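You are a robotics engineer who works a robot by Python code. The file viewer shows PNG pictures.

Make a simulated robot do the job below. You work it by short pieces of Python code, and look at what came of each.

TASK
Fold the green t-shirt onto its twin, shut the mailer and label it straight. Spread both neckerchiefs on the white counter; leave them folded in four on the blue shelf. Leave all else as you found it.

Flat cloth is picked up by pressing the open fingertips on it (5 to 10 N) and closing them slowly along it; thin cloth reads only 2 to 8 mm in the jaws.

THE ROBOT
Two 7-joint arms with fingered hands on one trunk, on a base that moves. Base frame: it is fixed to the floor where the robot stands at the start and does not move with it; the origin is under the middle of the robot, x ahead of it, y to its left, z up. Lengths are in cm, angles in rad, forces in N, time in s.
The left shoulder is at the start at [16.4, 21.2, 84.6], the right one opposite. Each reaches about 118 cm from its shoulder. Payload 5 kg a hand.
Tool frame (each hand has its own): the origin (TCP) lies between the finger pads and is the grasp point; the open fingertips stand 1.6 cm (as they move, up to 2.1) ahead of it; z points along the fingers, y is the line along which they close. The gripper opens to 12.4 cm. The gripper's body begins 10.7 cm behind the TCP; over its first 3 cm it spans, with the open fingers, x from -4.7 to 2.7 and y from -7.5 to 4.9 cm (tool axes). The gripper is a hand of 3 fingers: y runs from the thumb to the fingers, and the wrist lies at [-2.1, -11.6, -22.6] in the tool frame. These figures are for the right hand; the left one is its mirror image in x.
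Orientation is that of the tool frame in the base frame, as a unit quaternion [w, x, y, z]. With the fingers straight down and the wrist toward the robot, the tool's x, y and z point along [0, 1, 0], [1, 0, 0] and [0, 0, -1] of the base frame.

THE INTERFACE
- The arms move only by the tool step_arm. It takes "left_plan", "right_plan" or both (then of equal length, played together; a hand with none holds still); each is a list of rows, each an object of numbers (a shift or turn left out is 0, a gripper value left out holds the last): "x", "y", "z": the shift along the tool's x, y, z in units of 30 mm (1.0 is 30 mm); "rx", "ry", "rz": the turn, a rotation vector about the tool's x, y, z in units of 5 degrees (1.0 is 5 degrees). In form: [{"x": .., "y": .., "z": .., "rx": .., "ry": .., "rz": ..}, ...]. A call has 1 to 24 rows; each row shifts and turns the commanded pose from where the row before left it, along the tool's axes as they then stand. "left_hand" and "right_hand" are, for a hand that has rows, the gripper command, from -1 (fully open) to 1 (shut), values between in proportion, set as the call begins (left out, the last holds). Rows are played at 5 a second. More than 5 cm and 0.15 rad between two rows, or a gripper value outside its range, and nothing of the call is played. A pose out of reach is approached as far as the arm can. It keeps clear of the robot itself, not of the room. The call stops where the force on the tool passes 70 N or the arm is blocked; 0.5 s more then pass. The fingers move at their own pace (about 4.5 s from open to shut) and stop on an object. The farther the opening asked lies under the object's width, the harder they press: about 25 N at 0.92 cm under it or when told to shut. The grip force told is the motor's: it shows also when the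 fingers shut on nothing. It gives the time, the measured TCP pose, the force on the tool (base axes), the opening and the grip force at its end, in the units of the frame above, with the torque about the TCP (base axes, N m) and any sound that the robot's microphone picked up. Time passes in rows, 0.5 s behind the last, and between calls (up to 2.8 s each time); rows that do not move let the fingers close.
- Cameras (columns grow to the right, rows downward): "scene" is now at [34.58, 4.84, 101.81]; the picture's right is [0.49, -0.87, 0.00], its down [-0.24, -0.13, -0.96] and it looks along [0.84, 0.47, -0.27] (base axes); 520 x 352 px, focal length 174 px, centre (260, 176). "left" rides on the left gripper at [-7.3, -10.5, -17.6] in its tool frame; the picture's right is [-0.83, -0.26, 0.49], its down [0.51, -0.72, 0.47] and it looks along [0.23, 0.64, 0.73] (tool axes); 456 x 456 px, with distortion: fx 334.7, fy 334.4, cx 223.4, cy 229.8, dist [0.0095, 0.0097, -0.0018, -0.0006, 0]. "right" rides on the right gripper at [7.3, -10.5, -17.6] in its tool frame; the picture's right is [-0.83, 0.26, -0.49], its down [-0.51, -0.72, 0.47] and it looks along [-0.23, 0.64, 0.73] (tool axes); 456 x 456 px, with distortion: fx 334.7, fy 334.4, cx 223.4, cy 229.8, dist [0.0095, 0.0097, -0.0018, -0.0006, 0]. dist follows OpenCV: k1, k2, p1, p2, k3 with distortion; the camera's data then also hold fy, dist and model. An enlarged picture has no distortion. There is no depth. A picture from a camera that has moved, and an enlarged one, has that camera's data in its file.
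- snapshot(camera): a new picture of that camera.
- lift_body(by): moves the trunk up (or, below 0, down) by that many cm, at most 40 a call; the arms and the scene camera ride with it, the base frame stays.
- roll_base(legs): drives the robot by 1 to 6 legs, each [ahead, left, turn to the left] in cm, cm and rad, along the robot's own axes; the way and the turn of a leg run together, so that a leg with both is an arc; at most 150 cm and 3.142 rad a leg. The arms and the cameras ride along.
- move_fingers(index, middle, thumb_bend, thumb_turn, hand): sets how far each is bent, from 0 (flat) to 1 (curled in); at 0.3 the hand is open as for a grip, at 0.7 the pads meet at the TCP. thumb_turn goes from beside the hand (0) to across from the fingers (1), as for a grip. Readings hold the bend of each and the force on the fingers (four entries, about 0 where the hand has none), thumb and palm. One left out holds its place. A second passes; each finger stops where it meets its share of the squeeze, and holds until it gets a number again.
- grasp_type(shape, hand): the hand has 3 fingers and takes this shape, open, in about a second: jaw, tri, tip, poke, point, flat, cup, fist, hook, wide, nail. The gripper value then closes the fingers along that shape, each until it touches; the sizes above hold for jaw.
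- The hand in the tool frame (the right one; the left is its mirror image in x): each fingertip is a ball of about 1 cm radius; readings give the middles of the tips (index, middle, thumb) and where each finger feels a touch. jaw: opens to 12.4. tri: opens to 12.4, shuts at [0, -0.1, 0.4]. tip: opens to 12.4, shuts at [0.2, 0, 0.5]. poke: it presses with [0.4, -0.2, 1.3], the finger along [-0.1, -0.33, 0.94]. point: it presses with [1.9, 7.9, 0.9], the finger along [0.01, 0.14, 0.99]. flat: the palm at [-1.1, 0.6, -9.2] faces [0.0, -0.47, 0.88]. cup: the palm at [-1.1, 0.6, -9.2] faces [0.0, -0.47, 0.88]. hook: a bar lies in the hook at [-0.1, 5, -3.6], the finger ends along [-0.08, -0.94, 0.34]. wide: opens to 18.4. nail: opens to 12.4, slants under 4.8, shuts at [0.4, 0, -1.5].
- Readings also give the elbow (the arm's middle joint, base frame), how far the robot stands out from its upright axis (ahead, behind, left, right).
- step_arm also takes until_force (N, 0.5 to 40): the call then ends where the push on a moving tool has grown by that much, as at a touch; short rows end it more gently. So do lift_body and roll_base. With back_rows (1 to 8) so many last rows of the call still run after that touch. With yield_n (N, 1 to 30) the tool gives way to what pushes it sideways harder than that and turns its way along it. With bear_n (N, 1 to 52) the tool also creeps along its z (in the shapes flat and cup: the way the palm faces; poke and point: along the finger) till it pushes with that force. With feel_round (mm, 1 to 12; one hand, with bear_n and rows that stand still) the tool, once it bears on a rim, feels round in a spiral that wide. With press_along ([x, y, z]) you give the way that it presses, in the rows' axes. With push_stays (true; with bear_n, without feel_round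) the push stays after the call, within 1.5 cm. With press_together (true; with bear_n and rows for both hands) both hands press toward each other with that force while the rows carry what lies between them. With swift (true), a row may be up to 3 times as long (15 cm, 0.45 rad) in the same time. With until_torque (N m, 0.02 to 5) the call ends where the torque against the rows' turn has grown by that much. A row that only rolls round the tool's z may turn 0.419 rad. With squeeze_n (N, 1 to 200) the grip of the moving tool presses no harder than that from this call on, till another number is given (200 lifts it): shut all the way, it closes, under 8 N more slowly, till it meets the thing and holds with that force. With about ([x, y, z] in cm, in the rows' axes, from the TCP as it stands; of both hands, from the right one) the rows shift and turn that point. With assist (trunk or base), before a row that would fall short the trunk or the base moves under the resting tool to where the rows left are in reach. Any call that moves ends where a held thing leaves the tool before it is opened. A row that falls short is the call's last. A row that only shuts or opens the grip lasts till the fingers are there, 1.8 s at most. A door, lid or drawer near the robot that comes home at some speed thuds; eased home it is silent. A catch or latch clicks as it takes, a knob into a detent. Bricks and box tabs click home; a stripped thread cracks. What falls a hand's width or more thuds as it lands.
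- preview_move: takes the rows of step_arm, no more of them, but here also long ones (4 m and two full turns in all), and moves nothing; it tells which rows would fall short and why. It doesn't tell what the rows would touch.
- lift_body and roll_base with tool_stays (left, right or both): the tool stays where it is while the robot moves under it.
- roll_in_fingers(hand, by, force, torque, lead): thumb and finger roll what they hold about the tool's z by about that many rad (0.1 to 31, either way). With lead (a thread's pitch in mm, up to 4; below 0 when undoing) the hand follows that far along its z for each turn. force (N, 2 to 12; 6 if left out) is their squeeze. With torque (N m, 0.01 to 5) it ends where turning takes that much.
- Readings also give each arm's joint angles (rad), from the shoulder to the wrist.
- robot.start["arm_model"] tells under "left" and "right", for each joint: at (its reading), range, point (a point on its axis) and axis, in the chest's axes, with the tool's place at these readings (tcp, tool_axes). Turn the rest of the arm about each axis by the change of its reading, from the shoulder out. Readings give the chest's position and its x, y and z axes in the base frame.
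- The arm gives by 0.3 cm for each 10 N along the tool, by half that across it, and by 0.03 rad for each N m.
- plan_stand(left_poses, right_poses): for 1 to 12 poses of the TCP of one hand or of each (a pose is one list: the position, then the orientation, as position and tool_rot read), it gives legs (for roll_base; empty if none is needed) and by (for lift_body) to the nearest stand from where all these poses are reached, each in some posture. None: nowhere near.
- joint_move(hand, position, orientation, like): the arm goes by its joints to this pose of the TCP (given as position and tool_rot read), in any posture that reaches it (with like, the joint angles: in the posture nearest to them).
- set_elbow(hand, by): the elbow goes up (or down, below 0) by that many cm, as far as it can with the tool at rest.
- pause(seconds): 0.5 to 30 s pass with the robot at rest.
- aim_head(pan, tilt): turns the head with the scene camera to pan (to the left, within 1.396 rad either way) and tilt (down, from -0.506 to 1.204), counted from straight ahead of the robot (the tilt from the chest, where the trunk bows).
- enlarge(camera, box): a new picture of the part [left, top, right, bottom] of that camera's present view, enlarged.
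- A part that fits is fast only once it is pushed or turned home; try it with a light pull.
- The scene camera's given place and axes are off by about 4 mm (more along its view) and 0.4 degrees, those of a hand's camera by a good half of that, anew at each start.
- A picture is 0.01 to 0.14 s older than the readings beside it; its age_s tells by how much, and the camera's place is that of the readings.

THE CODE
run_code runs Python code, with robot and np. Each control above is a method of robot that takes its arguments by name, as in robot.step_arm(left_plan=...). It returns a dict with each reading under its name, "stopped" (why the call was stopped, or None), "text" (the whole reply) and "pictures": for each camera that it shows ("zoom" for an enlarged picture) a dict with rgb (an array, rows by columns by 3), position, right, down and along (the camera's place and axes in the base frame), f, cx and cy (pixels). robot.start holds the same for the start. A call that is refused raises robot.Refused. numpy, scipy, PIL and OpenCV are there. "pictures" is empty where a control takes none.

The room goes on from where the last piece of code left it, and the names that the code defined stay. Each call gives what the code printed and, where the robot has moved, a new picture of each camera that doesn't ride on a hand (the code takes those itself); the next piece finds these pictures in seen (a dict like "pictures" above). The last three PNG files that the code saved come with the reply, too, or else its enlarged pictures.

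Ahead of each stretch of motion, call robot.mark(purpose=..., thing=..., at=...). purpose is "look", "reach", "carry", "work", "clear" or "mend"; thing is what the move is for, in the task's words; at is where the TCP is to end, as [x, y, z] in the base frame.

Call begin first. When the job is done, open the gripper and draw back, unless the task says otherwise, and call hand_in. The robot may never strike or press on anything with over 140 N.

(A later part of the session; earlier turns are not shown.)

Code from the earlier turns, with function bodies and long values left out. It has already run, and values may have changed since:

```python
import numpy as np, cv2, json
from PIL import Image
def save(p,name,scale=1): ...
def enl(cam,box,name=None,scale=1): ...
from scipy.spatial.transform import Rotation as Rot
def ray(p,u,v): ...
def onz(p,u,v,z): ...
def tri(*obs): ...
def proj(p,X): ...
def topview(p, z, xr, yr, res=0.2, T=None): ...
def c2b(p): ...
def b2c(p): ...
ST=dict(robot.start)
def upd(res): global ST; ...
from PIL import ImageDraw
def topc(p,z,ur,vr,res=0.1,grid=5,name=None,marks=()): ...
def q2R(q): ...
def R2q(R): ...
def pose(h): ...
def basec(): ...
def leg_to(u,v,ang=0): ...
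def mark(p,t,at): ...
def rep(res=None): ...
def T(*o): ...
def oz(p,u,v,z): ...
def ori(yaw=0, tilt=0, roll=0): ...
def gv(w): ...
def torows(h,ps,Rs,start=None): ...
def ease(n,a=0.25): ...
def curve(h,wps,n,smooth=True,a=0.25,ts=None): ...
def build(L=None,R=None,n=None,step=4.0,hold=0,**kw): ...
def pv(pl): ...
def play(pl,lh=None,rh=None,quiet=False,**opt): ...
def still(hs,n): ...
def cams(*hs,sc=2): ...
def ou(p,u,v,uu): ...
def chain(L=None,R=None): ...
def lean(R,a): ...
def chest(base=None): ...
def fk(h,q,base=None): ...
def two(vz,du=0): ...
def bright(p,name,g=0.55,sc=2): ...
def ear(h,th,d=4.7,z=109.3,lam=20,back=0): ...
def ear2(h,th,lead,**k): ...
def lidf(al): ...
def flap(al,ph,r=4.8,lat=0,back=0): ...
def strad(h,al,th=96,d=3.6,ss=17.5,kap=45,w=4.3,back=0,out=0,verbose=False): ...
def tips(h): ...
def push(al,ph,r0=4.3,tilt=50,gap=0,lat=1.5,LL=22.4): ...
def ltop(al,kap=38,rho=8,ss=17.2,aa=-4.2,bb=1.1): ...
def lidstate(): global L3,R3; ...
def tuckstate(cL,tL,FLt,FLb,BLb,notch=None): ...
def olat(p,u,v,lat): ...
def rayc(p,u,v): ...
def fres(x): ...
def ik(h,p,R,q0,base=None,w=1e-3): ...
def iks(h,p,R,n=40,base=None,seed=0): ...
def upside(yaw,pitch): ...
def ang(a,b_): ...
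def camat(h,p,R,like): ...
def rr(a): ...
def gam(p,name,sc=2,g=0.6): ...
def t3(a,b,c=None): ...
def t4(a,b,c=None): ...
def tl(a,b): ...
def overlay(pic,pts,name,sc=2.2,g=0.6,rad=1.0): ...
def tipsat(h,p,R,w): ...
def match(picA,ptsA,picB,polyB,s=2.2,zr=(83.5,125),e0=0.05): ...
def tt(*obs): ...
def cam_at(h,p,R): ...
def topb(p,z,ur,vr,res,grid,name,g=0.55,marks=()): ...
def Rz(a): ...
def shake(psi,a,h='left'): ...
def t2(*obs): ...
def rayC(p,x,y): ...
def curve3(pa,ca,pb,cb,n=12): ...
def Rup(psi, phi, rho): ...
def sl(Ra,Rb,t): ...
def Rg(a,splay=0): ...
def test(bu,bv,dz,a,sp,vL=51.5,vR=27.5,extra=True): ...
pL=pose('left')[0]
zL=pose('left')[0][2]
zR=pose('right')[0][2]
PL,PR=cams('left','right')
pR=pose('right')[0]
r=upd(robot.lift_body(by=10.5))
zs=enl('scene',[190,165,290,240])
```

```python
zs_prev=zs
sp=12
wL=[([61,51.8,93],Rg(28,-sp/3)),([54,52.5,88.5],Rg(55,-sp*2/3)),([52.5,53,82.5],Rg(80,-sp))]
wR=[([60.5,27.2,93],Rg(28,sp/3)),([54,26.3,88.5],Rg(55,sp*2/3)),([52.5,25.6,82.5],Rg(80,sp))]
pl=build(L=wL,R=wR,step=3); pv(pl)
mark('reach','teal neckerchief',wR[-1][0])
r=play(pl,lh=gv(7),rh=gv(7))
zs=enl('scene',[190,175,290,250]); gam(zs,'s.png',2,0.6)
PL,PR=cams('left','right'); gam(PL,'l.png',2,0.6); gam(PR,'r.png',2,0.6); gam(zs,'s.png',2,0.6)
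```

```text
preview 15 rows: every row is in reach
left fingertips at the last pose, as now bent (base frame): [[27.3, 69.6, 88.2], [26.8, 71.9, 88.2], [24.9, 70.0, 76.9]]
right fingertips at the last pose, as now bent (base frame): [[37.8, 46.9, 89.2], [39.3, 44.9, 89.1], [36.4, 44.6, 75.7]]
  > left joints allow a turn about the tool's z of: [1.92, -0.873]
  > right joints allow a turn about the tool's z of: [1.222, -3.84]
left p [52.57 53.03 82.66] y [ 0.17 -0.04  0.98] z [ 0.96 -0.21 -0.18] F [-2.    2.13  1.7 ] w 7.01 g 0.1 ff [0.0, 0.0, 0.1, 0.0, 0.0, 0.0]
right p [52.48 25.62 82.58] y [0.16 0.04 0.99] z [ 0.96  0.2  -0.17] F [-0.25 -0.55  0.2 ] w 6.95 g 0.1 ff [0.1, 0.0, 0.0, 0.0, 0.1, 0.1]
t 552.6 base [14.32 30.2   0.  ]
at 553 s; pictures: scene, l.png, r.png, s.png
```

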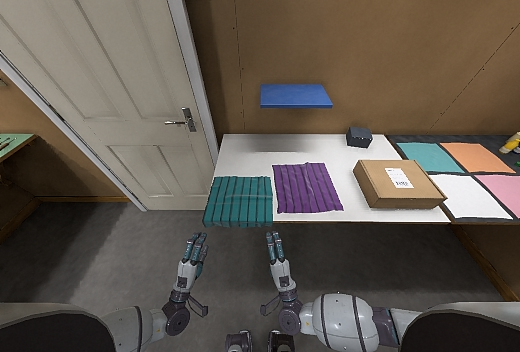

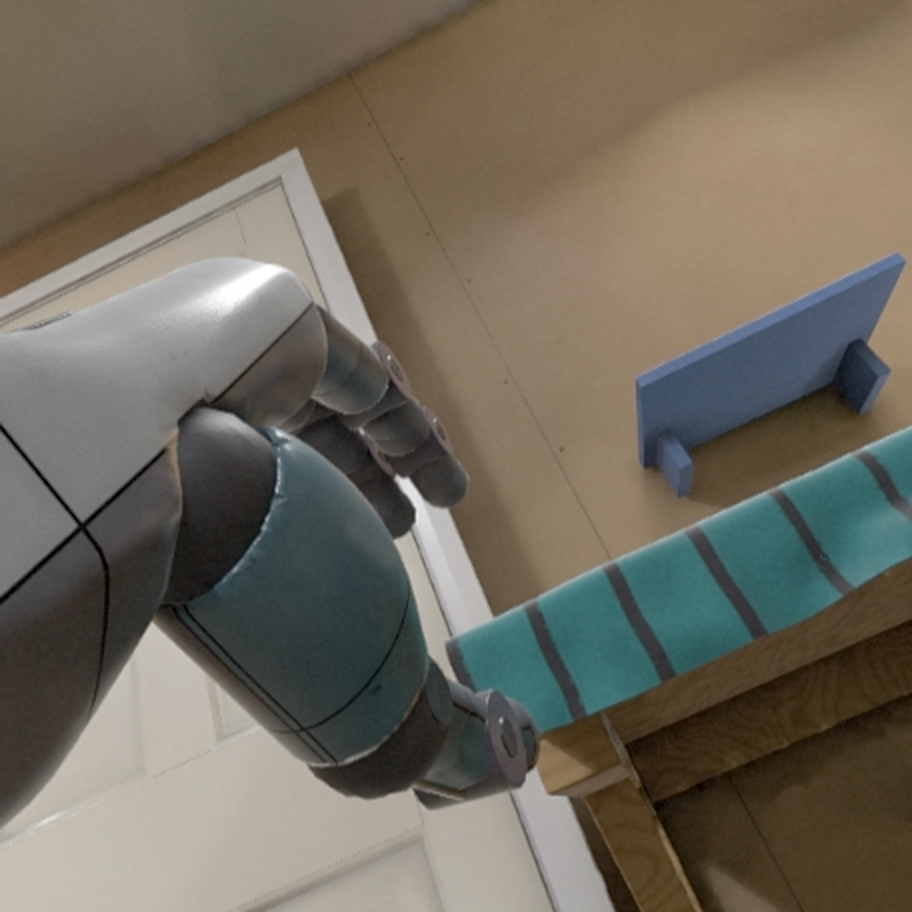

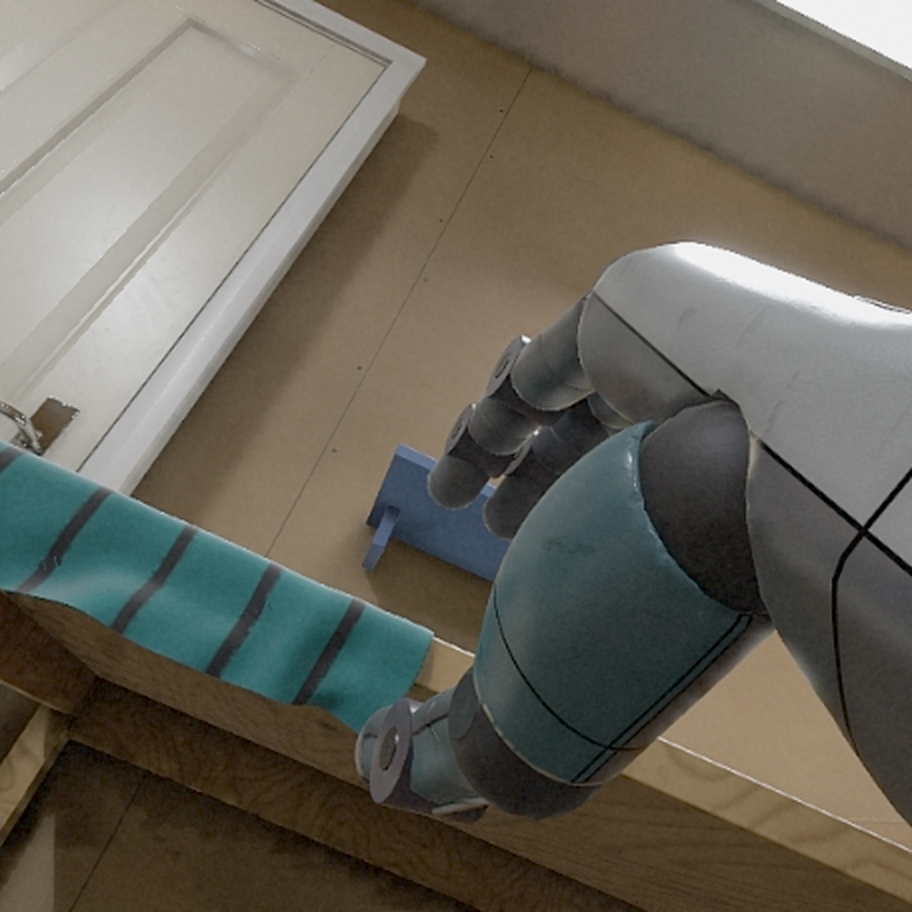

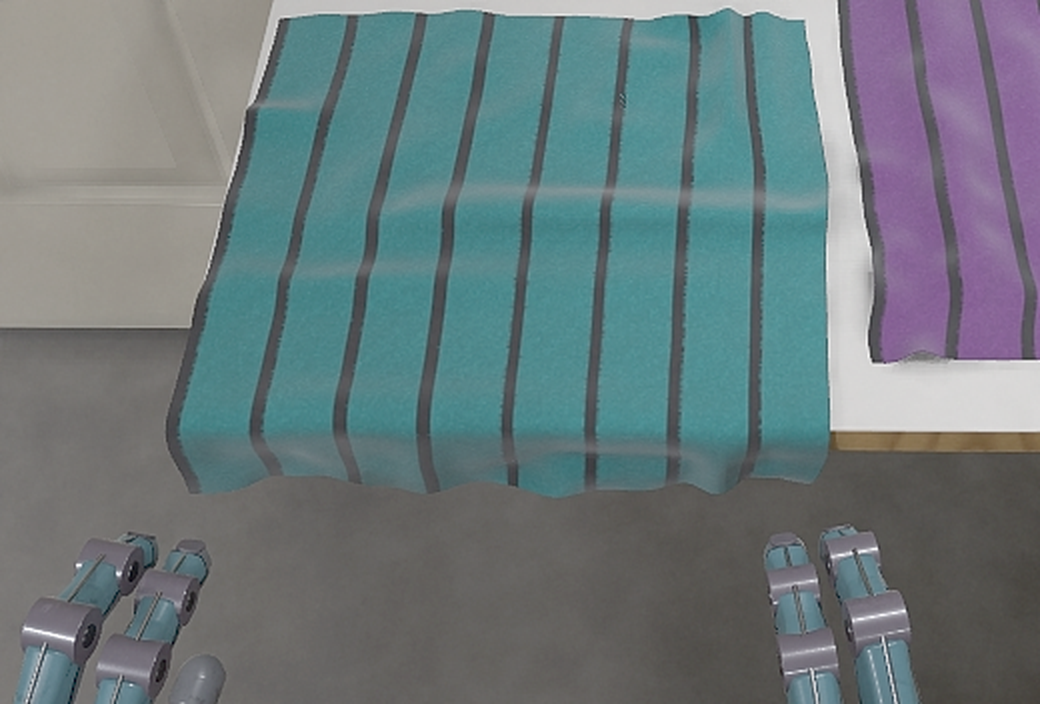

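```python
for nm,a,b in [('s7',(278,474),(579,716)),('s6',(355,483),(667,678)),('s5',(433,492),(760,636)),('s4',(513,485),(846,592))]:
    print('L',nm,t2((zs,*a),(PL,*b)))
for nm,a,b in [('s4',(513,485),(25,591)),('s3',(591,485),(117,630)),('s2',(672,484),(211,675)),('s1',(748,478),(298,703)),('bulge',(720,494),(352,727))]:
    print('R',nm,t2((zs,*a),(PR,*b)))
print('s4 LR',t2((PL,846,592),(PR,25,591)))
# rail lower edge, leg
print('rail corner',t2((PL,603,712),(PR,95,675)),'leg top',t2((PL,655,803),(PR,72,740)))
for x,y in [(440,640),(470,655),(662,742),(900,850)]: print('slab top R',ou(PR,x/2,y/2,61.6))
for x,y in [(417,681),(447,695),(625,775),(900,905)]: print('slab bot R',ou(PR,x/2,y/2,61.6))
for x,y in [(450,638),(530,603),(610,564)]: print('cloth top L',ou(PL,x/2,y/2,60.5))
for x,y in [(432,632),(357,600),(275,565)]: print('cloth top R',ou(PR,x/2,y/2,60.5))
zl=enl('left',[200,280,360,440]); zr=enl('right',[120,270,280,430]); gam(zl,'l.png',2,0.55); gam(zr,'r.png',2,0.55)
```

```text
L s7 (array([61.7, 50.9, 79.1]), array([0.1, 0.1]))
L s6 (array([61.3, 47.1, 79.1]), array([0.06, 0.06]))
L s5 (array([60.9, 43.3, 79. ]), array([0.02, 0.02]))
L s4 (array([61.1, 39.5, 79.2]), array([0.04, 0.04]))
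R s4 (array([61.2, 39.7, 78.9]), array([0.26, 0.26]))
R s3 (array([61.2, 36. , 78.9]), array([0.25, 0.25]))
R s2 (array([61.4, 32. , 78.8]), array([0.17, 0.17]))
R s1 (array([61.5, 28.4, 79.2]), array([0.2, 0.2]))
R bulge (array([60.6, 27.9, 79.1]), array([1.64, 1.64]))
s4 LR (array([60.5, 39.8, 79. ]), array([0.2, 0.2]))
rail corner (array([114.8,  49.8,  82.8]), array([2.08, 2.08])) leg top (array([121.7,  49.3,  74.6]), array([0.16, 0.16]))
slab top R [61.6  24.09 83.98]
slab top R [61.6  22.59 83.93]
slab top R [61.6  12.92 83.97]
slab top R [61.6   0.68 84.05]
slab bot R [61.6  24.4  81.94]
slab bot R [61.6  22.96 81.92]
slab bot R [61.6  14.34 81.95]
slab bot R [61.6   0.72 81.82]
cloth top L [60.5  54.58 83.94]
cloth top L [60.5  50.84 83.86]
cloth top L [60.5  47.08 83.94]
cloth top R [60.5  24.72 83.82]
cloth top R [60.5  28.23 83.73]
cloth top R [60.5  32.   83.63]
at 553 s; pictures: l.png, r.png
```

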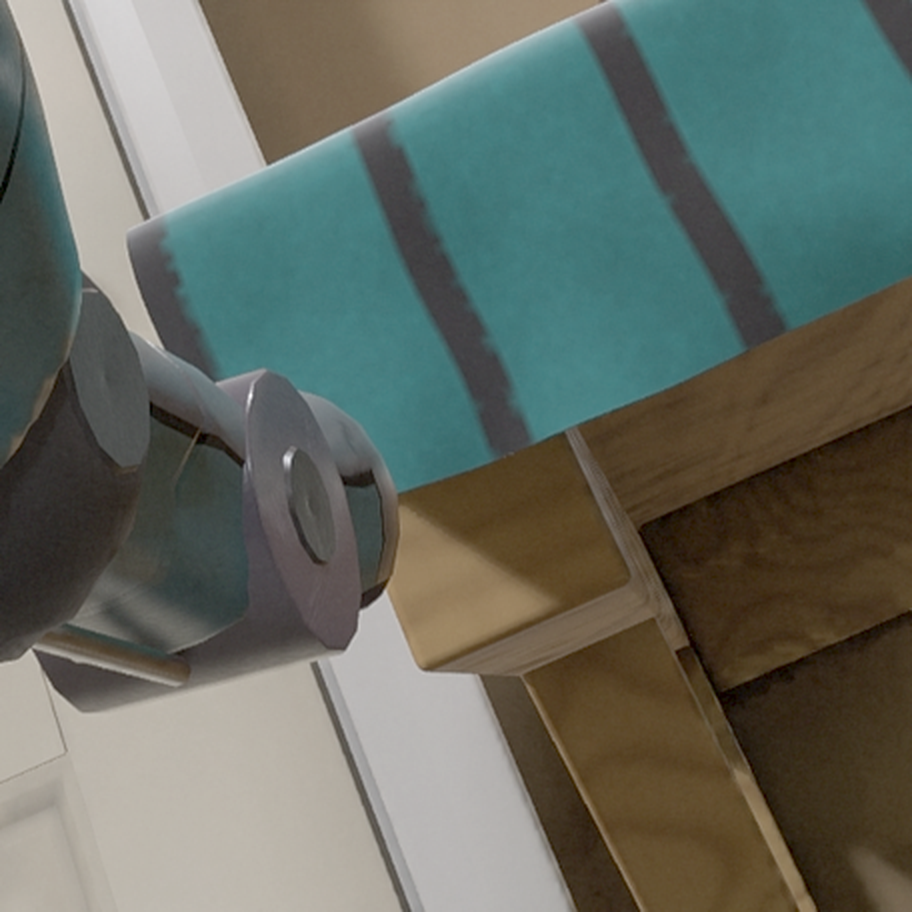

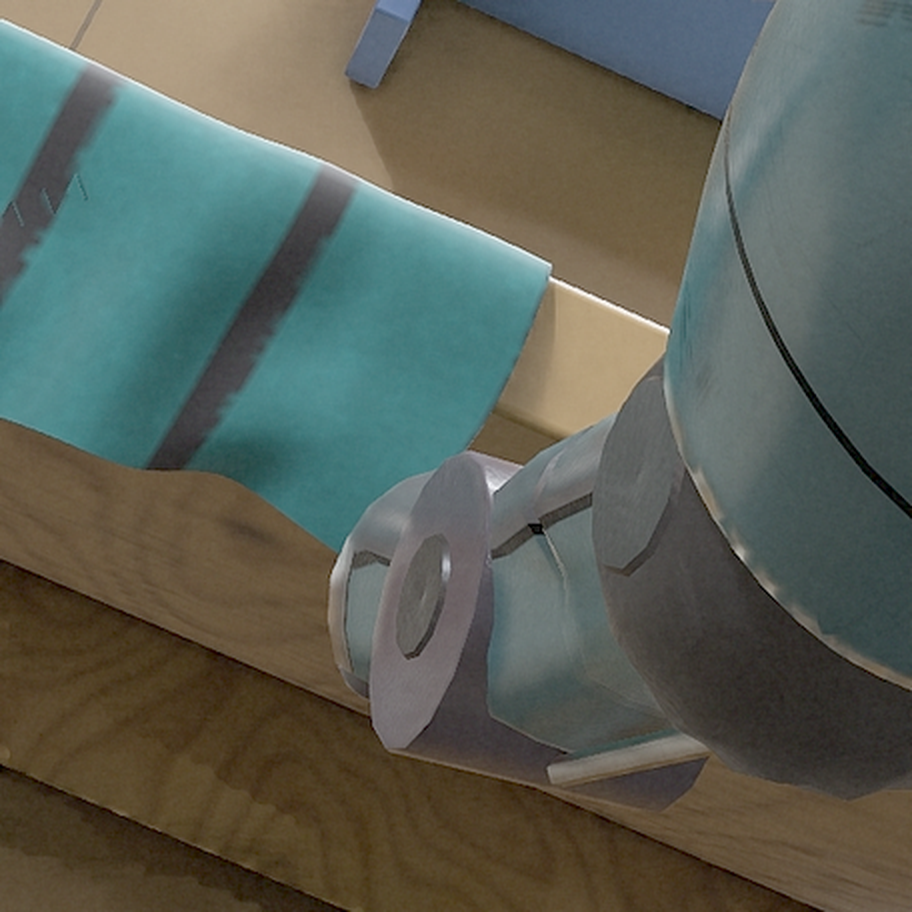

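```python
def ov(p,x,y,v):
    o,d=rayC(p,x,y); return o+d*(v-o[1])/d[1]
print('cam',b2c(np.array(PL['position'])),b2c(np.array(PR['position'])))
print('far top',t2((zl,640,525),(PR,95,675)),'rail bottom',t2((zl,722,692),(PR,72,740)))
for x,y in [(95,675),(72,740),(0,685),(35,707),(0,600),(45,640)]: print(ov(PR,x/2,y/2,49.5))
for u in (63,66,69,72,76): print(u,ou(zl,430/2,668/2,u),ou(zl,632/2,582/2,u),ou(zl,570/2,432/2,u))
z5=enl('right',[0,290,110,400]); gam(z5,'r.png',2,0.45)
```

```text
cam [32.4  49.95 75.64] [32.3  28.79 75.19]
far top (array([115.4,  49.5,  81. ]), array([0.14, 0.14])) rail bottom (array([122.3,  49.4,  74.6]), array([0.2, 0.2]))
[115.23  49.5   80.82]
[122.52  49.5   74.42]
[92.83 49.5  76.12]
[103.56  49.5   75.79]
[83.1 49.5 80.5]
[95.22 49.5  80.36]
63 [63.   53.39 77.08] [63.   50.25 77.03] [63.   50.14 79.16]
66 [66.   53.73 77.22] [66.   50.28 77.17] [66.   50.16 79.5 ]
69 [69.   54.06 77.36] [69.   50.31 77.31] [69.   50.17 79.85]
72 [72.  54.4 77.5] [72.   50.34 77.44] [72.   50.19 80.19]
76 [76.   54.85 77.69] [76.   50.38 77.63] [76.   50.22 80.65]
at 553 s; pictures: r.png
```

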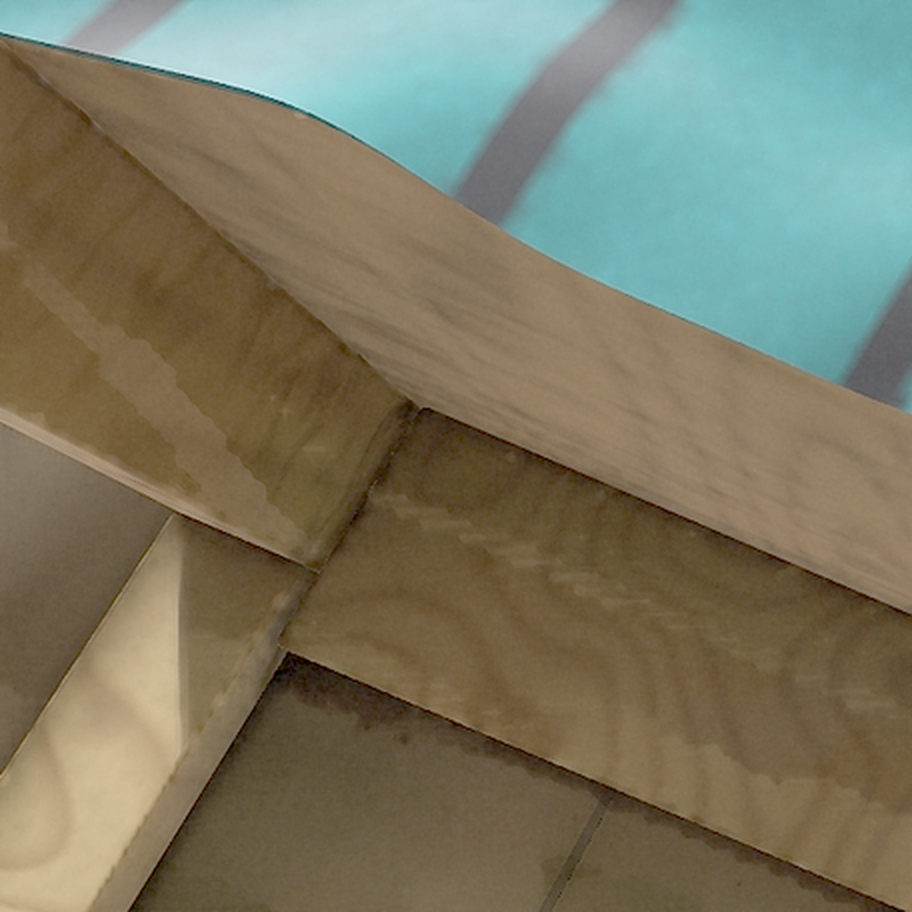

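```python
S0=robot.start['pictures']['scene']
pts=[[61.6,54.5,84.2],[61.6,54.5,82],[63,53.4,77.1],[66,53.7,77.2],[69,54,77.3],[72,54.4,77.5]]
px=np.array([proj(S0,c2b(p))[0] for p in pts]); print(px, b2c(np.array(S0['position'])))
x0,y0=px.mean(0).astype(int)
im=S0['rgb'][max(y0-30,0):y0+30,max(x0-40,0):x0+40]
I=Image.fromarray((255*(im/255.)**0.5).astype(np.uint8)).resize((im.shape[1]*12,im.shape[0]*12),Image.LANCZOS); d=ImageDraw.Draw(I)
for p in px: 
    x=(p[0]-max(x0-40,0)+0.5)*12;y=(p[1]-max(y0-30,0)+0.5)*12; d.ellipse([x-4,y-4,x+4,y+4],outline=(255,0,0))
I.save('a.png')
```

```text
[[-34.99 213.23]
 [-30.21 222.51]
 [ -6.   238.49]
 [ 11.6  230.53]
 [ 26.98 223.57]
 [ 40.09 217.1 ]] [ 33.45 -10.02 101.81]
at 553 s; pictures: a.png
```

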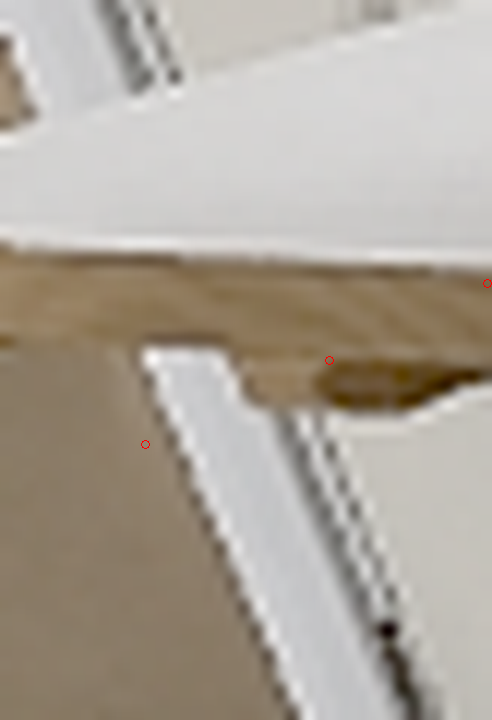

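```python
def scoop(v,R,w=7.0,hem=79.0,uh=61.3):
    off=(w/2+1.1)*R[:,1]-0.4*R[:,2]
    th=[(57.0,hem-2.0),(uh+1.7,hem-1.9),(uh+1.5,hem+0.4),(60.9,80.7),(60.0,81.5)]
    return [(np.array([a,v,b])+off,R) for a,b in th]
for a in (115,105):
    RL_,RR_=Rg(a,-8),Rg(a,8)
    wL=scoop(51.9,RL_); wR=scoop(27.2,RR_)
    print(a,[np.round(w[0],1).tolist() for w in wL],cam_at('left',*wL[0]))
    chain(L=wL+[([58.8,52,82.85],RL_)],R=wR+[([58.8,27.1,82.85],RR_)])
```

```text
115 [[54.7, 52.2, 81.0], [60.7, 52.2, 81.1], [60.5, 52.2, 83.4], [58.6, 52.2, 84.7], [57.7, 52.2, 85.5]] (array([42.3 , 46.59, 64.05]), array([39.58, 56.47, 60.94]))
every row is in reach
left fingertips at the last pose, as now bent (base frame): [[30.6, 70.6, 87.2], [29.8, 72.8, 87.1], [33.9, 72.4, 78.9]]
right fingertips at the last pose, as now bent (base frame): [[40.6, 49.1, 87.0], [41.8, 47.1, 87.1], [44.0, 50.3, 78.7]]
105 [[55.4, 52.1, 81.3], [61.4, 52.1, 81.4], [61.2, 52.1, 83.7], [59.3, 52.1, 85.0], [58.4, 52.1, 85.8]] (array([40.28, 46.88, 66.64]), array([37.09, 56.82, 64.29]))
every row is in reach
left fingertips at the last pose, as now bent (base frame): [[31.3, 70.9, 87.4], [30.6, 73.0, 87.3], [33.2, 72.2, 78.5]]
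right fingertips at the last pose, as now bent (base frame): [[41.2, 49.5, 87.2], [42.5, 47.5, 87.3], [43.4, 49.9, 78.4]]
at 553 s; pictures: scene
```

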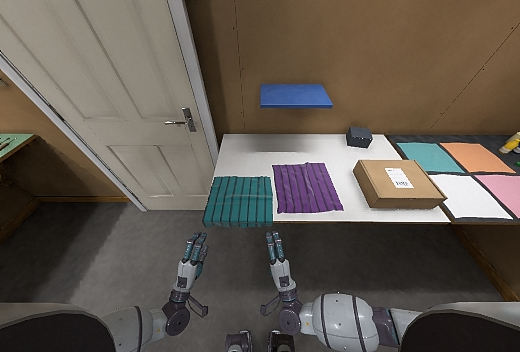

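```python
RL_,RR_=Rg(113,-8),Rg(113,8)
wL=scoop(51.9,RL_); wR=scoop(27.2,RR_,hem=78.9)
mark('reach','teal neckerchief',[58.8,27.1,82.85])
pl=build(L=wL[:2]+[(wL[1][0]+[0,0,1.3],RL_)],R=wR[:2]+[(wR[1][0]+[0,0,1.3],RR_)],step=1.6,ts=[0.45,0.88,1]); 
r=play(pl)
print(tips('left'),tips('right'))
zl=enl('left',[170,220,350,400]); zr=enl('right',[106,220,286,400]); gam(zl,'l.png',2,0.5); gam(zr,'r.png',2,0.5)
zs=enl('scene',[190,195,290,265]); gam(zs,'s.png',2,0.6)
```

```text
> left joints allow a turn about the tool's z of: [3.316, -0.349]
  > right joints allow a turn about the tool's z of: [0.524, -2.618]
left p [60.8  52.23 82.55] y [-0.38  0.06  0.92] z [ 0.91 -0.12  0.39] F [-2.37  2.74  1.6 ] w 7.01 g 0.1 ff [0.0, 0.0, 0.1, 0.1, 0.0, 0.0]
right p [60.99 26.82 82.29] y [-0.38 -0.06  0.92] z [0.91 0.13 0.39] F [-0.69 -0.78  0.7 ] w 6.95 g 0.1 ff [0.0, 0.0, 0.0, 0.0, 0.0, 0.1]
t 555.8 base [14.32 30.2   0.  ]
[[59.47 51.64 86.84]
 [59.65 53.92 86.82]
 [62.85 51.94 78.38]] [[59.6  27.41 86.62]
 [59.93 25.2  86.66]
 [62.99 27.11 78.17]]
at 556 s; pictures: scene, l.png, r.png, s.png
```

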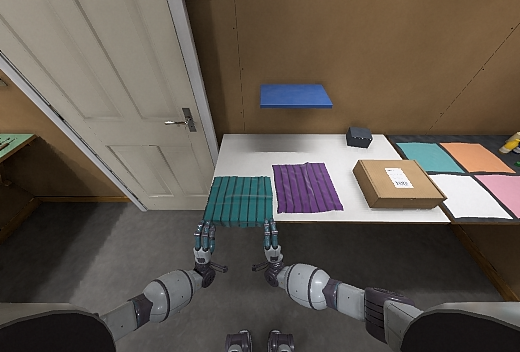

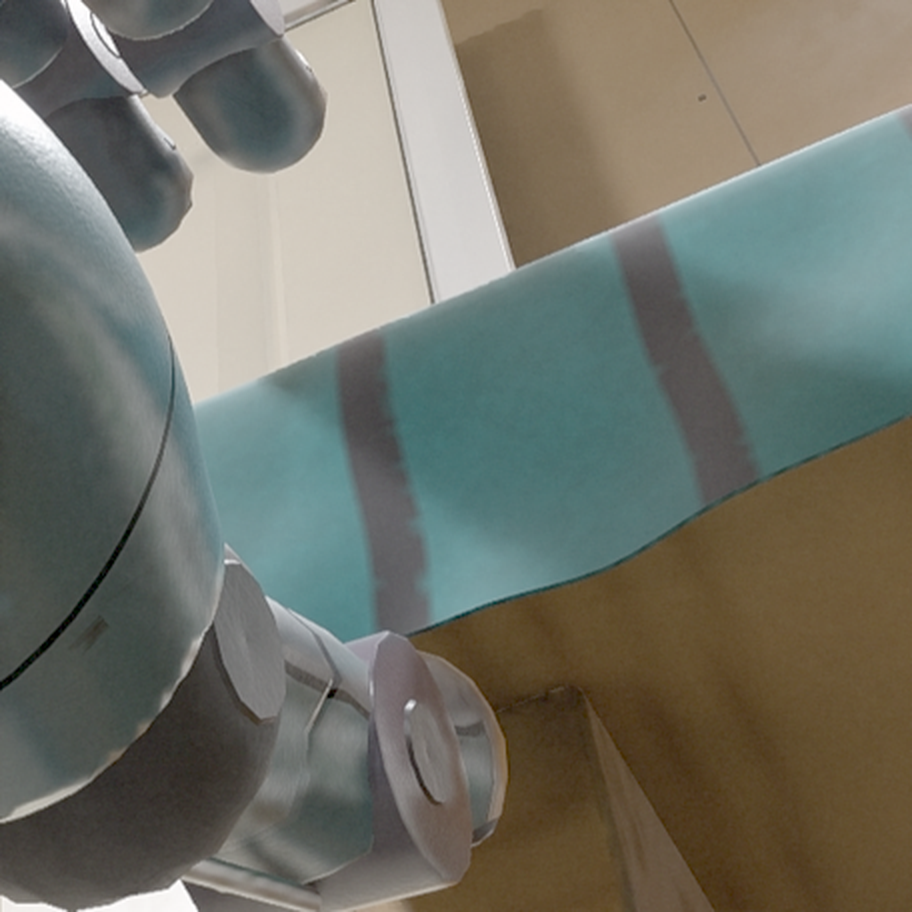

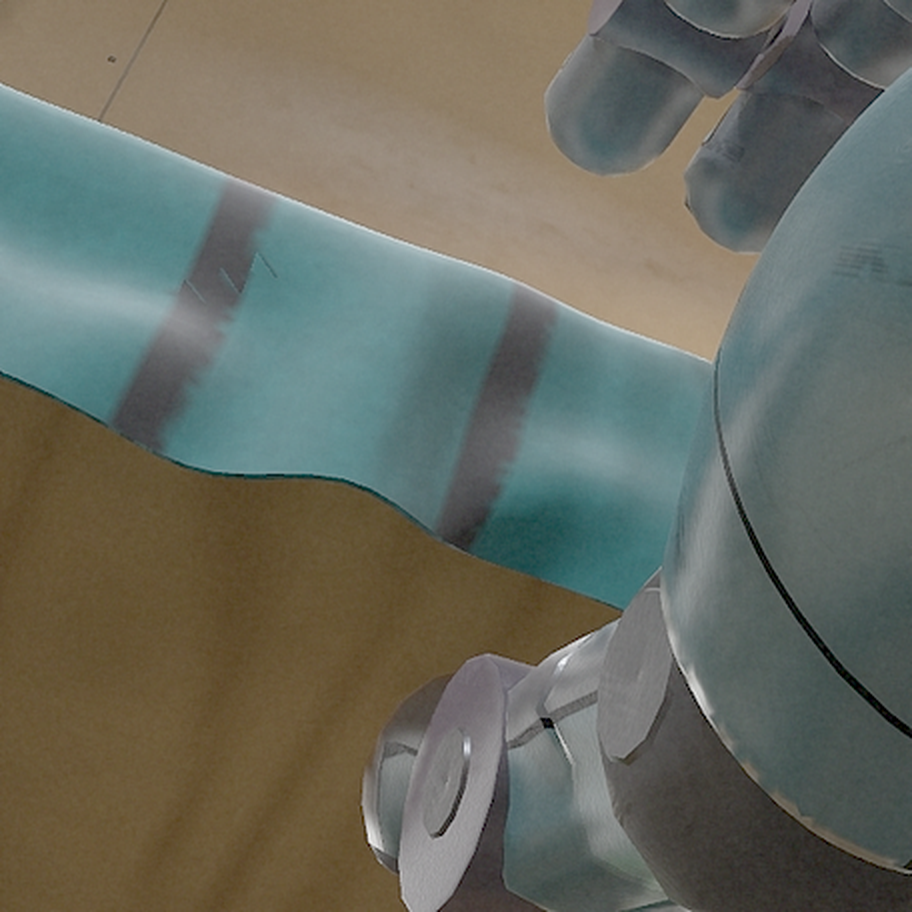

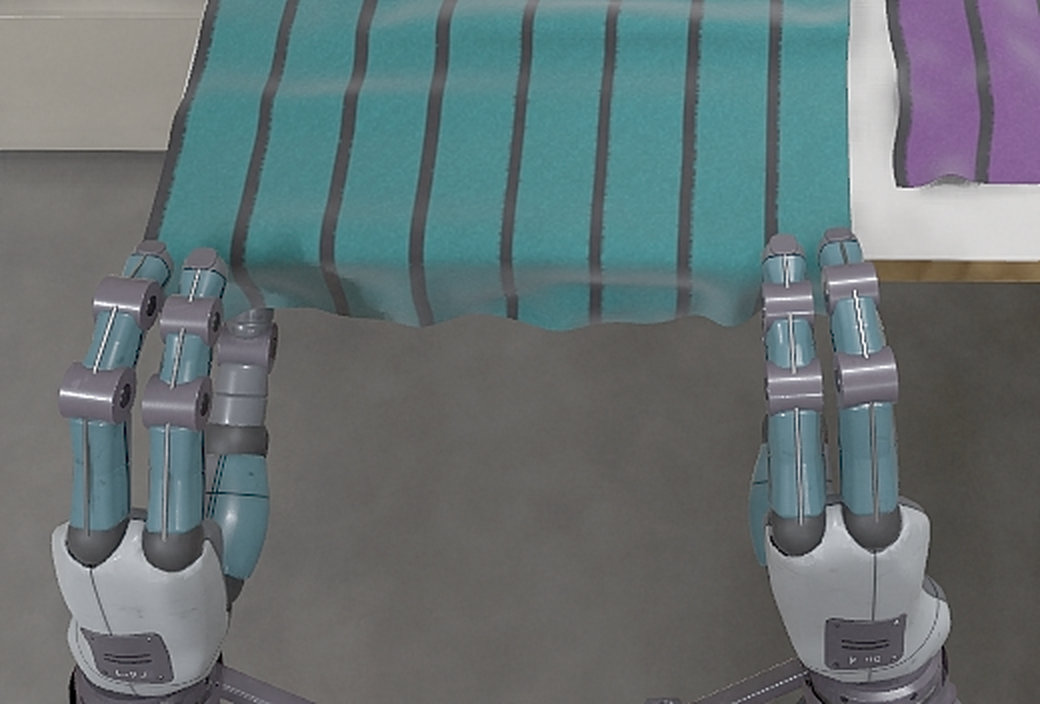

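```python
wL=scoop(51.8,RL_); wR=scoop(27.5,RR_,hem=79.2)
r=play(build(L=wL[2:],R=wR[2:],step=1.0))
print(tips('left'),tips('right'))
zl=enl('left',[170,220,350,400]); zr=enl('right',[106,220,286,400]); gam(zl,'l.png',2,0.5); gam(zr,'r.png',2,0.5)
zs=enl('scene',[190,195,290,265]); gam(zs,'s.png',2,0.6)
```

```text
> left joints allow a turn about the tool's z of: [3.316, -0.524]
  > right joints allow a turn about the tool's z of: [0.698, -2.443]
left p [57.85 52.09 85.56] y [-0.39  0.05  0.92] z [ 0.91 -0.14  0.39] F [-2.25  3.01  1.9 ] w 7.01 g 0.0 ff [0.0, 0.1, 0.0, 0.0, 0.0, 0.1]
right p [57.73 27.2  85.54] y [-0.38 -0.05  0.92] z [0.91 0.13 0.38] F [-0.55 -0.96  0.6 ] w 6.96 g 0.1 ff [0.1, 0.0, 0.0, 0.1, 0.0, 0.1]
t 557.7 base [14.32 30.2   0.  ]
[[56.48 51.47 89.83]
 [56.68 53.76 89.83]
 [59.94 51.83 81.4 ]] [[56.35 27.83 89.87]
 [56.68 25.63 89.93]
 [59.73 27.46 81.42]]
at 558 s; pictures: scene, l.png, r.png, s.png
```

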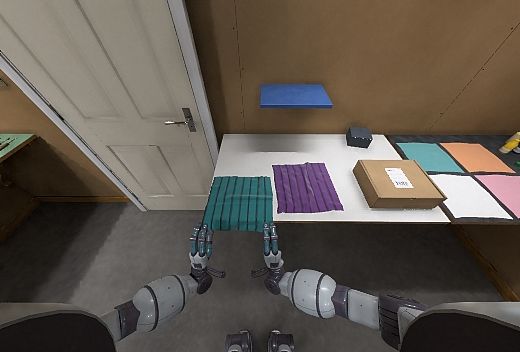

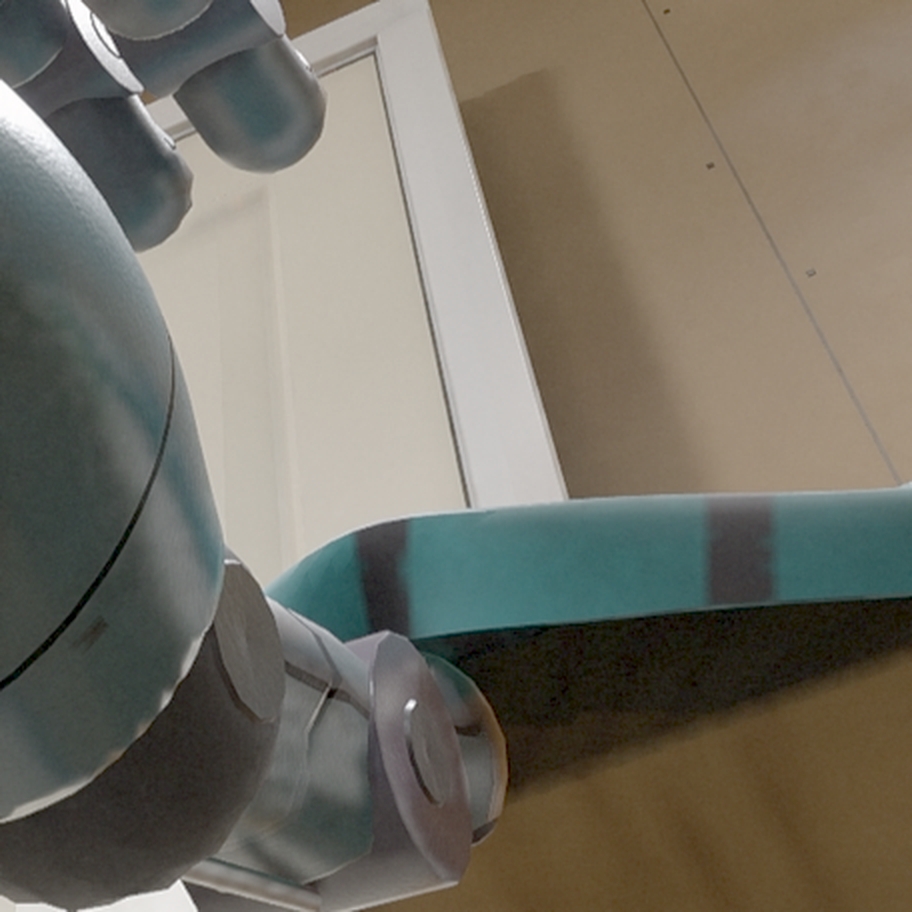

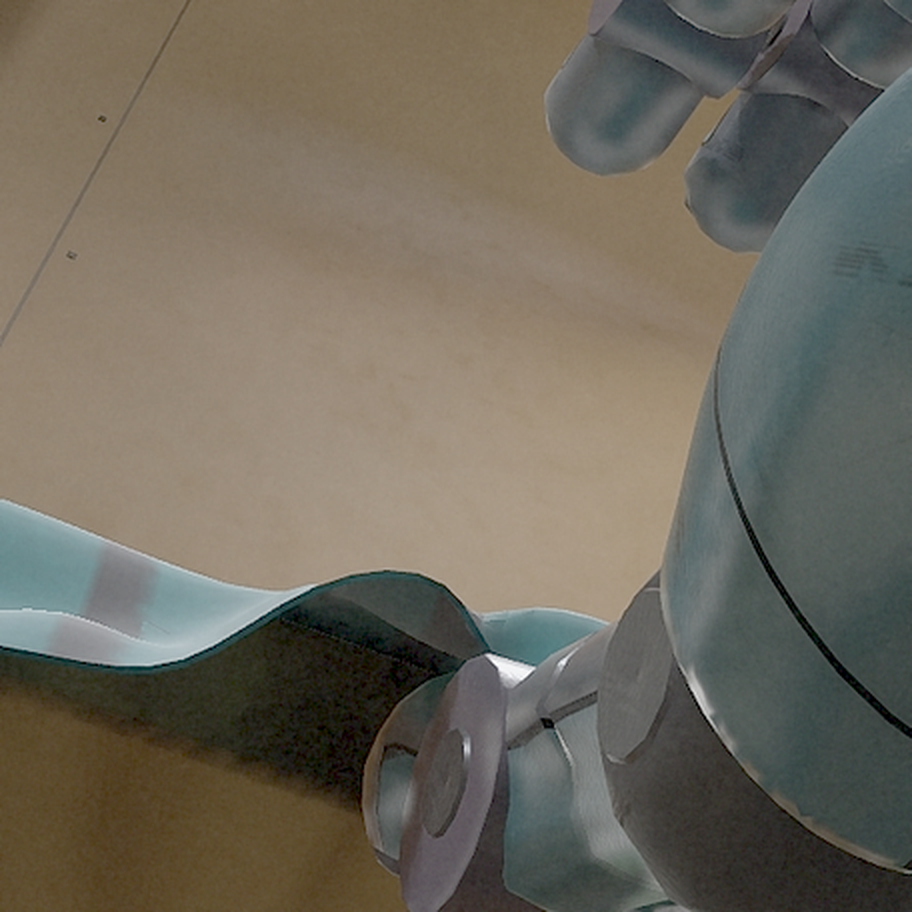

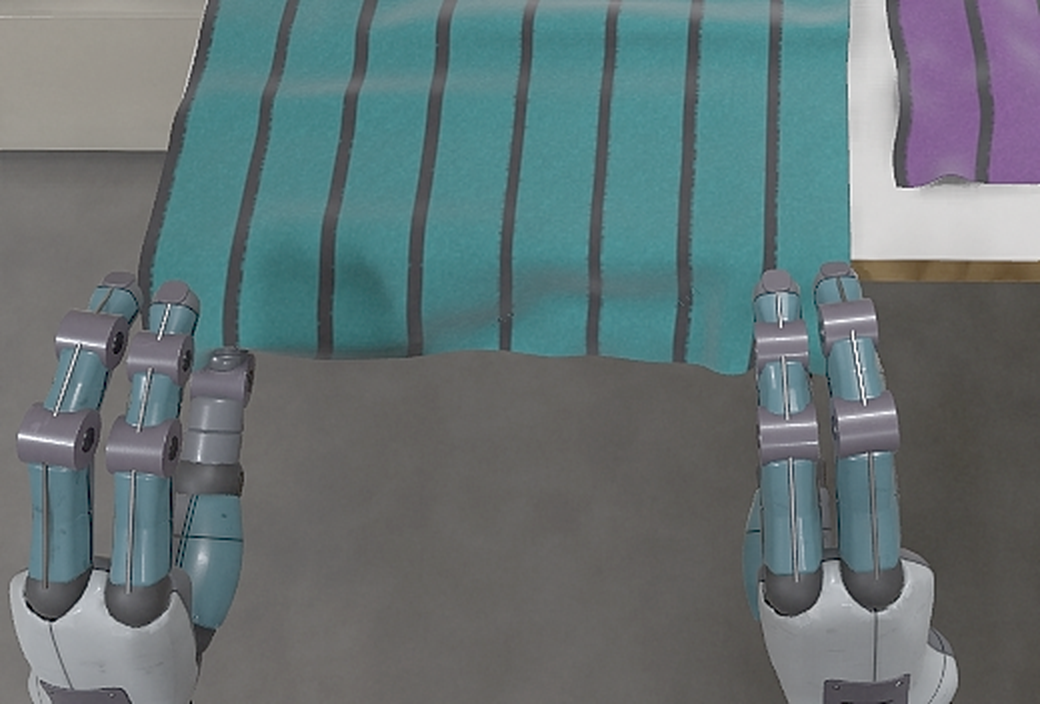

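```python
r=play(build(L=[([57.4,52.1,84.4],RL_),([58.3,52.0,82.9],RL_)],R=[([58.0,27.3,84.3],RR_),([58.8,27.3,82.8],RR_)],n=13,hold=5,a=0.1),lh=1,rh=1)
print(r['left_fingertips'],r['right_fingertips'])
zl=enl('left',[170,220,350,400]); zr=enl('right',[106,220,286,400]); gam(zl,'l.png',2,0.5); gam(zr,'r.png',2,0.5)
zs=enl('scene',[190,195,290,265]); gam(zs,'s.png',2,0.6)
```

```text
> left joints allow a turn about the tool's z of: [3.316, -0.349]
  > right joints allow a turn about the tool's z of: [0.698, -2.618]
left p [58.32 51.99 82.8 ] y [-0.38  0.06  0.92] z [ 0.91 -0.12  0.39] F [-2.97  3.12  2.  ] w 0.0 g 25.1 ff [0.1, 0.0, 0.0, 0.1, 0.1, 0.1]
right p [58.81 27.31 82.84] y [-0.39 -0.06  0.92] z [0.91 0.13 0.4 ] F [-0.61 -0.38  0.7 ] w 0.0 g 25.3 ff [0.0, 0.0, 0.0, 0.0, 0.0, 0.0]
t 561.4 base [14.32 30.2   0.  ]
[[-0.86, 0.39, 0.5], [1.6, 0.23, 0.25], [0.03, -0.94, 0.38]] [[0.65, 0.34, 0.48], [-1.41, 0.28, 0.48], [-0.19, -1.15, 0.4]]
at 562 s; pictures: scene, l.png, r.png, s.png
```

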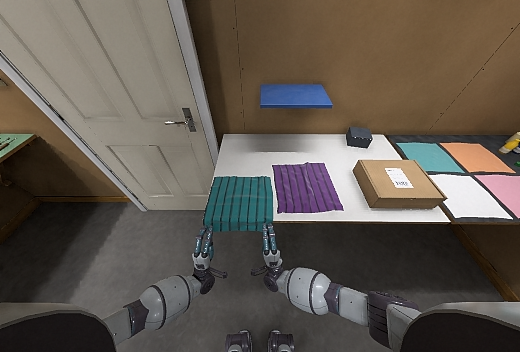

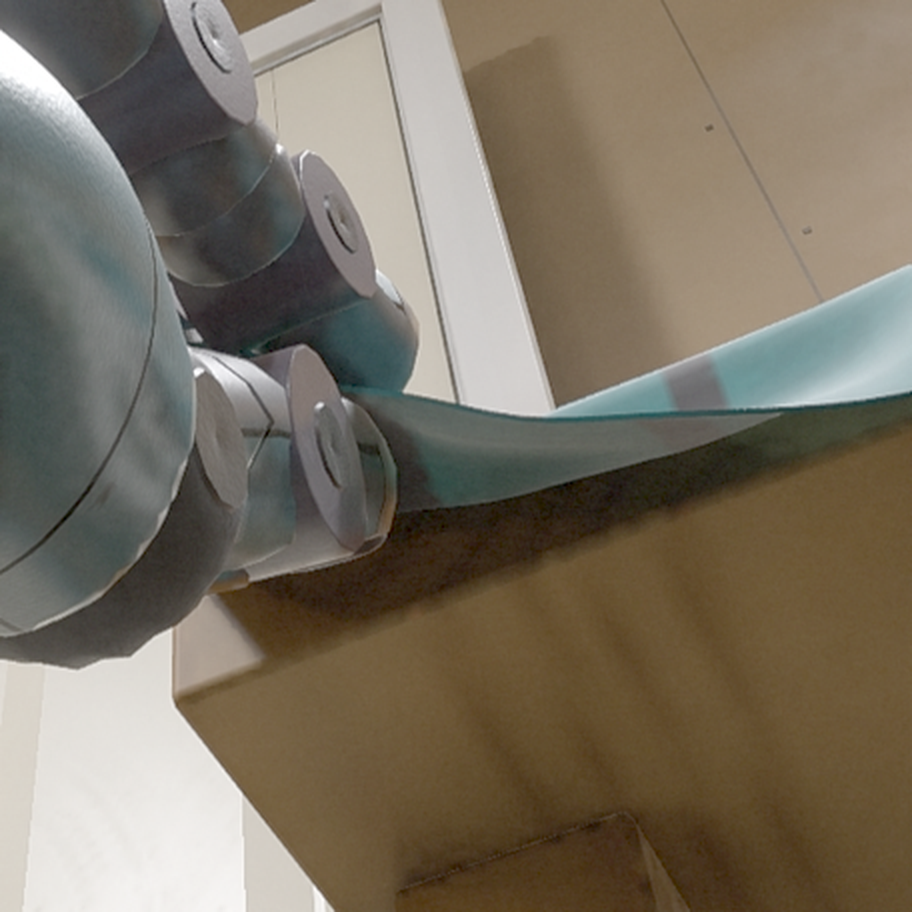

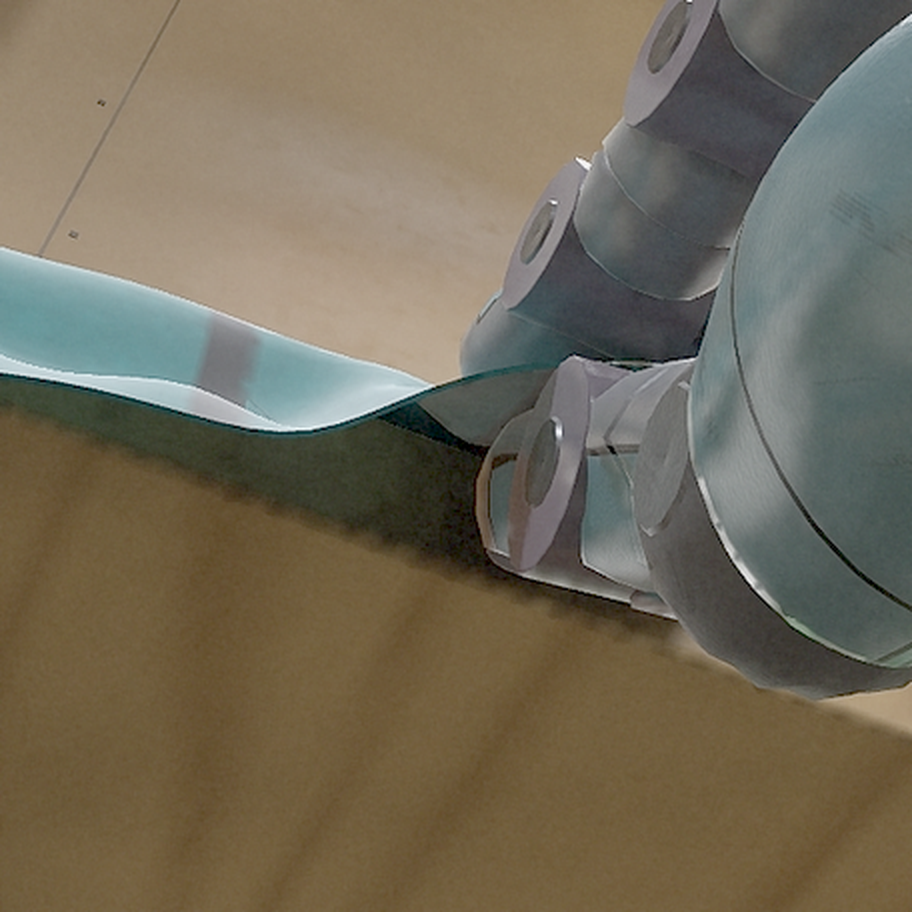

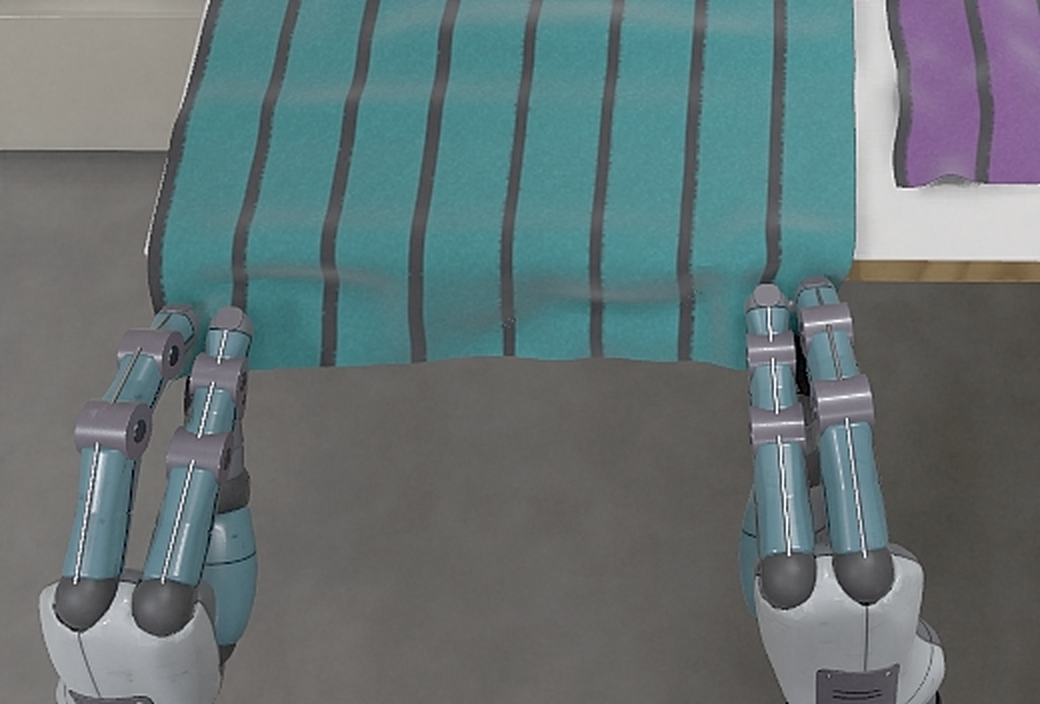

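```python
def Rf(a,sp): return lean(ori(0,0),a)@Rot.from_euler('y',sp,degrees=True).as_matrix()
print(Rf(113,-7)[:,2],RL_[:,2])
path=[(59.6,86.6,92),(64,91.8,55),(70.5,95.6,15),(77,93.6,-10),(81.8,89.6,-22)]
wL=[([u,51.9,z],Rf(a,-7)) for u,z,a in path]; wR=[([u-0.1*i,27.4,z-0.1*i],Rf(a,7)) for i,(u,z,a) in enumerate(path)]
pl=build(L=wL,R=wR,step=2.2,ts=[0.17,0.42,0.68,0.86,1],n=26); pv(pl)
mark('work','teal neckerchief',wR[-1][0])
r=play(pl)
zl=enl('left',[130,130,456,456]); zr=enl('right',[0,130,326,456]); gam(zl,'l.png',2,0.55); gam(zr,'r.png',2,0.55)
zs=enl('scene',[190,155,290,230]); gam(zs,'s.png',2,0.6)
```

```text
[ 0.91 -0.12  0.39] [ 0.91 -0.13  0.39]
preview 26 rows: every row is in reach
left fingertips at the last pose, as now bent (base frame): [[53.3, 80.5, 89.2], [52.1, 82.7, 89.2], [51.7, 81.0, 89.7]]
right fingertips at the last pose, as now bent (base frame): [[62.4, 59.7, 88.7], [63.1, 57.7, 88.5], [61.6, 58.3, 89.2]]
  > left joints allow a turn about the tool's z of: [2.443, -2.793]
  > right joints allow a turn about the tool's z of: [2.618, -2.618]
left p [81.88 51.93 89.74] y [ 0.93 -0.01 -0.37] z [-0.37 -0.12 -0.92] F [ 0.26  0.32 -0.6 ] w 0.0 g 25.3 ff [0.0, 0.0, 0.0, 0.0, 0.1, 0.0]
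right p [81.45 27.5  89.22] y [ 0.93  0.   -0.37] z [-0.37  0.12 -0.92] F [ 0.25 -0.66  0.2 ] w 0.0 g 24.8 ff [0.1, 0.0, 0.0, 0.0, 0.0, 0.0]
t 572.2 base [14.32 30.2   0.  ]
at 573 s; pictures: scene, l.png, r.png, s.png
```

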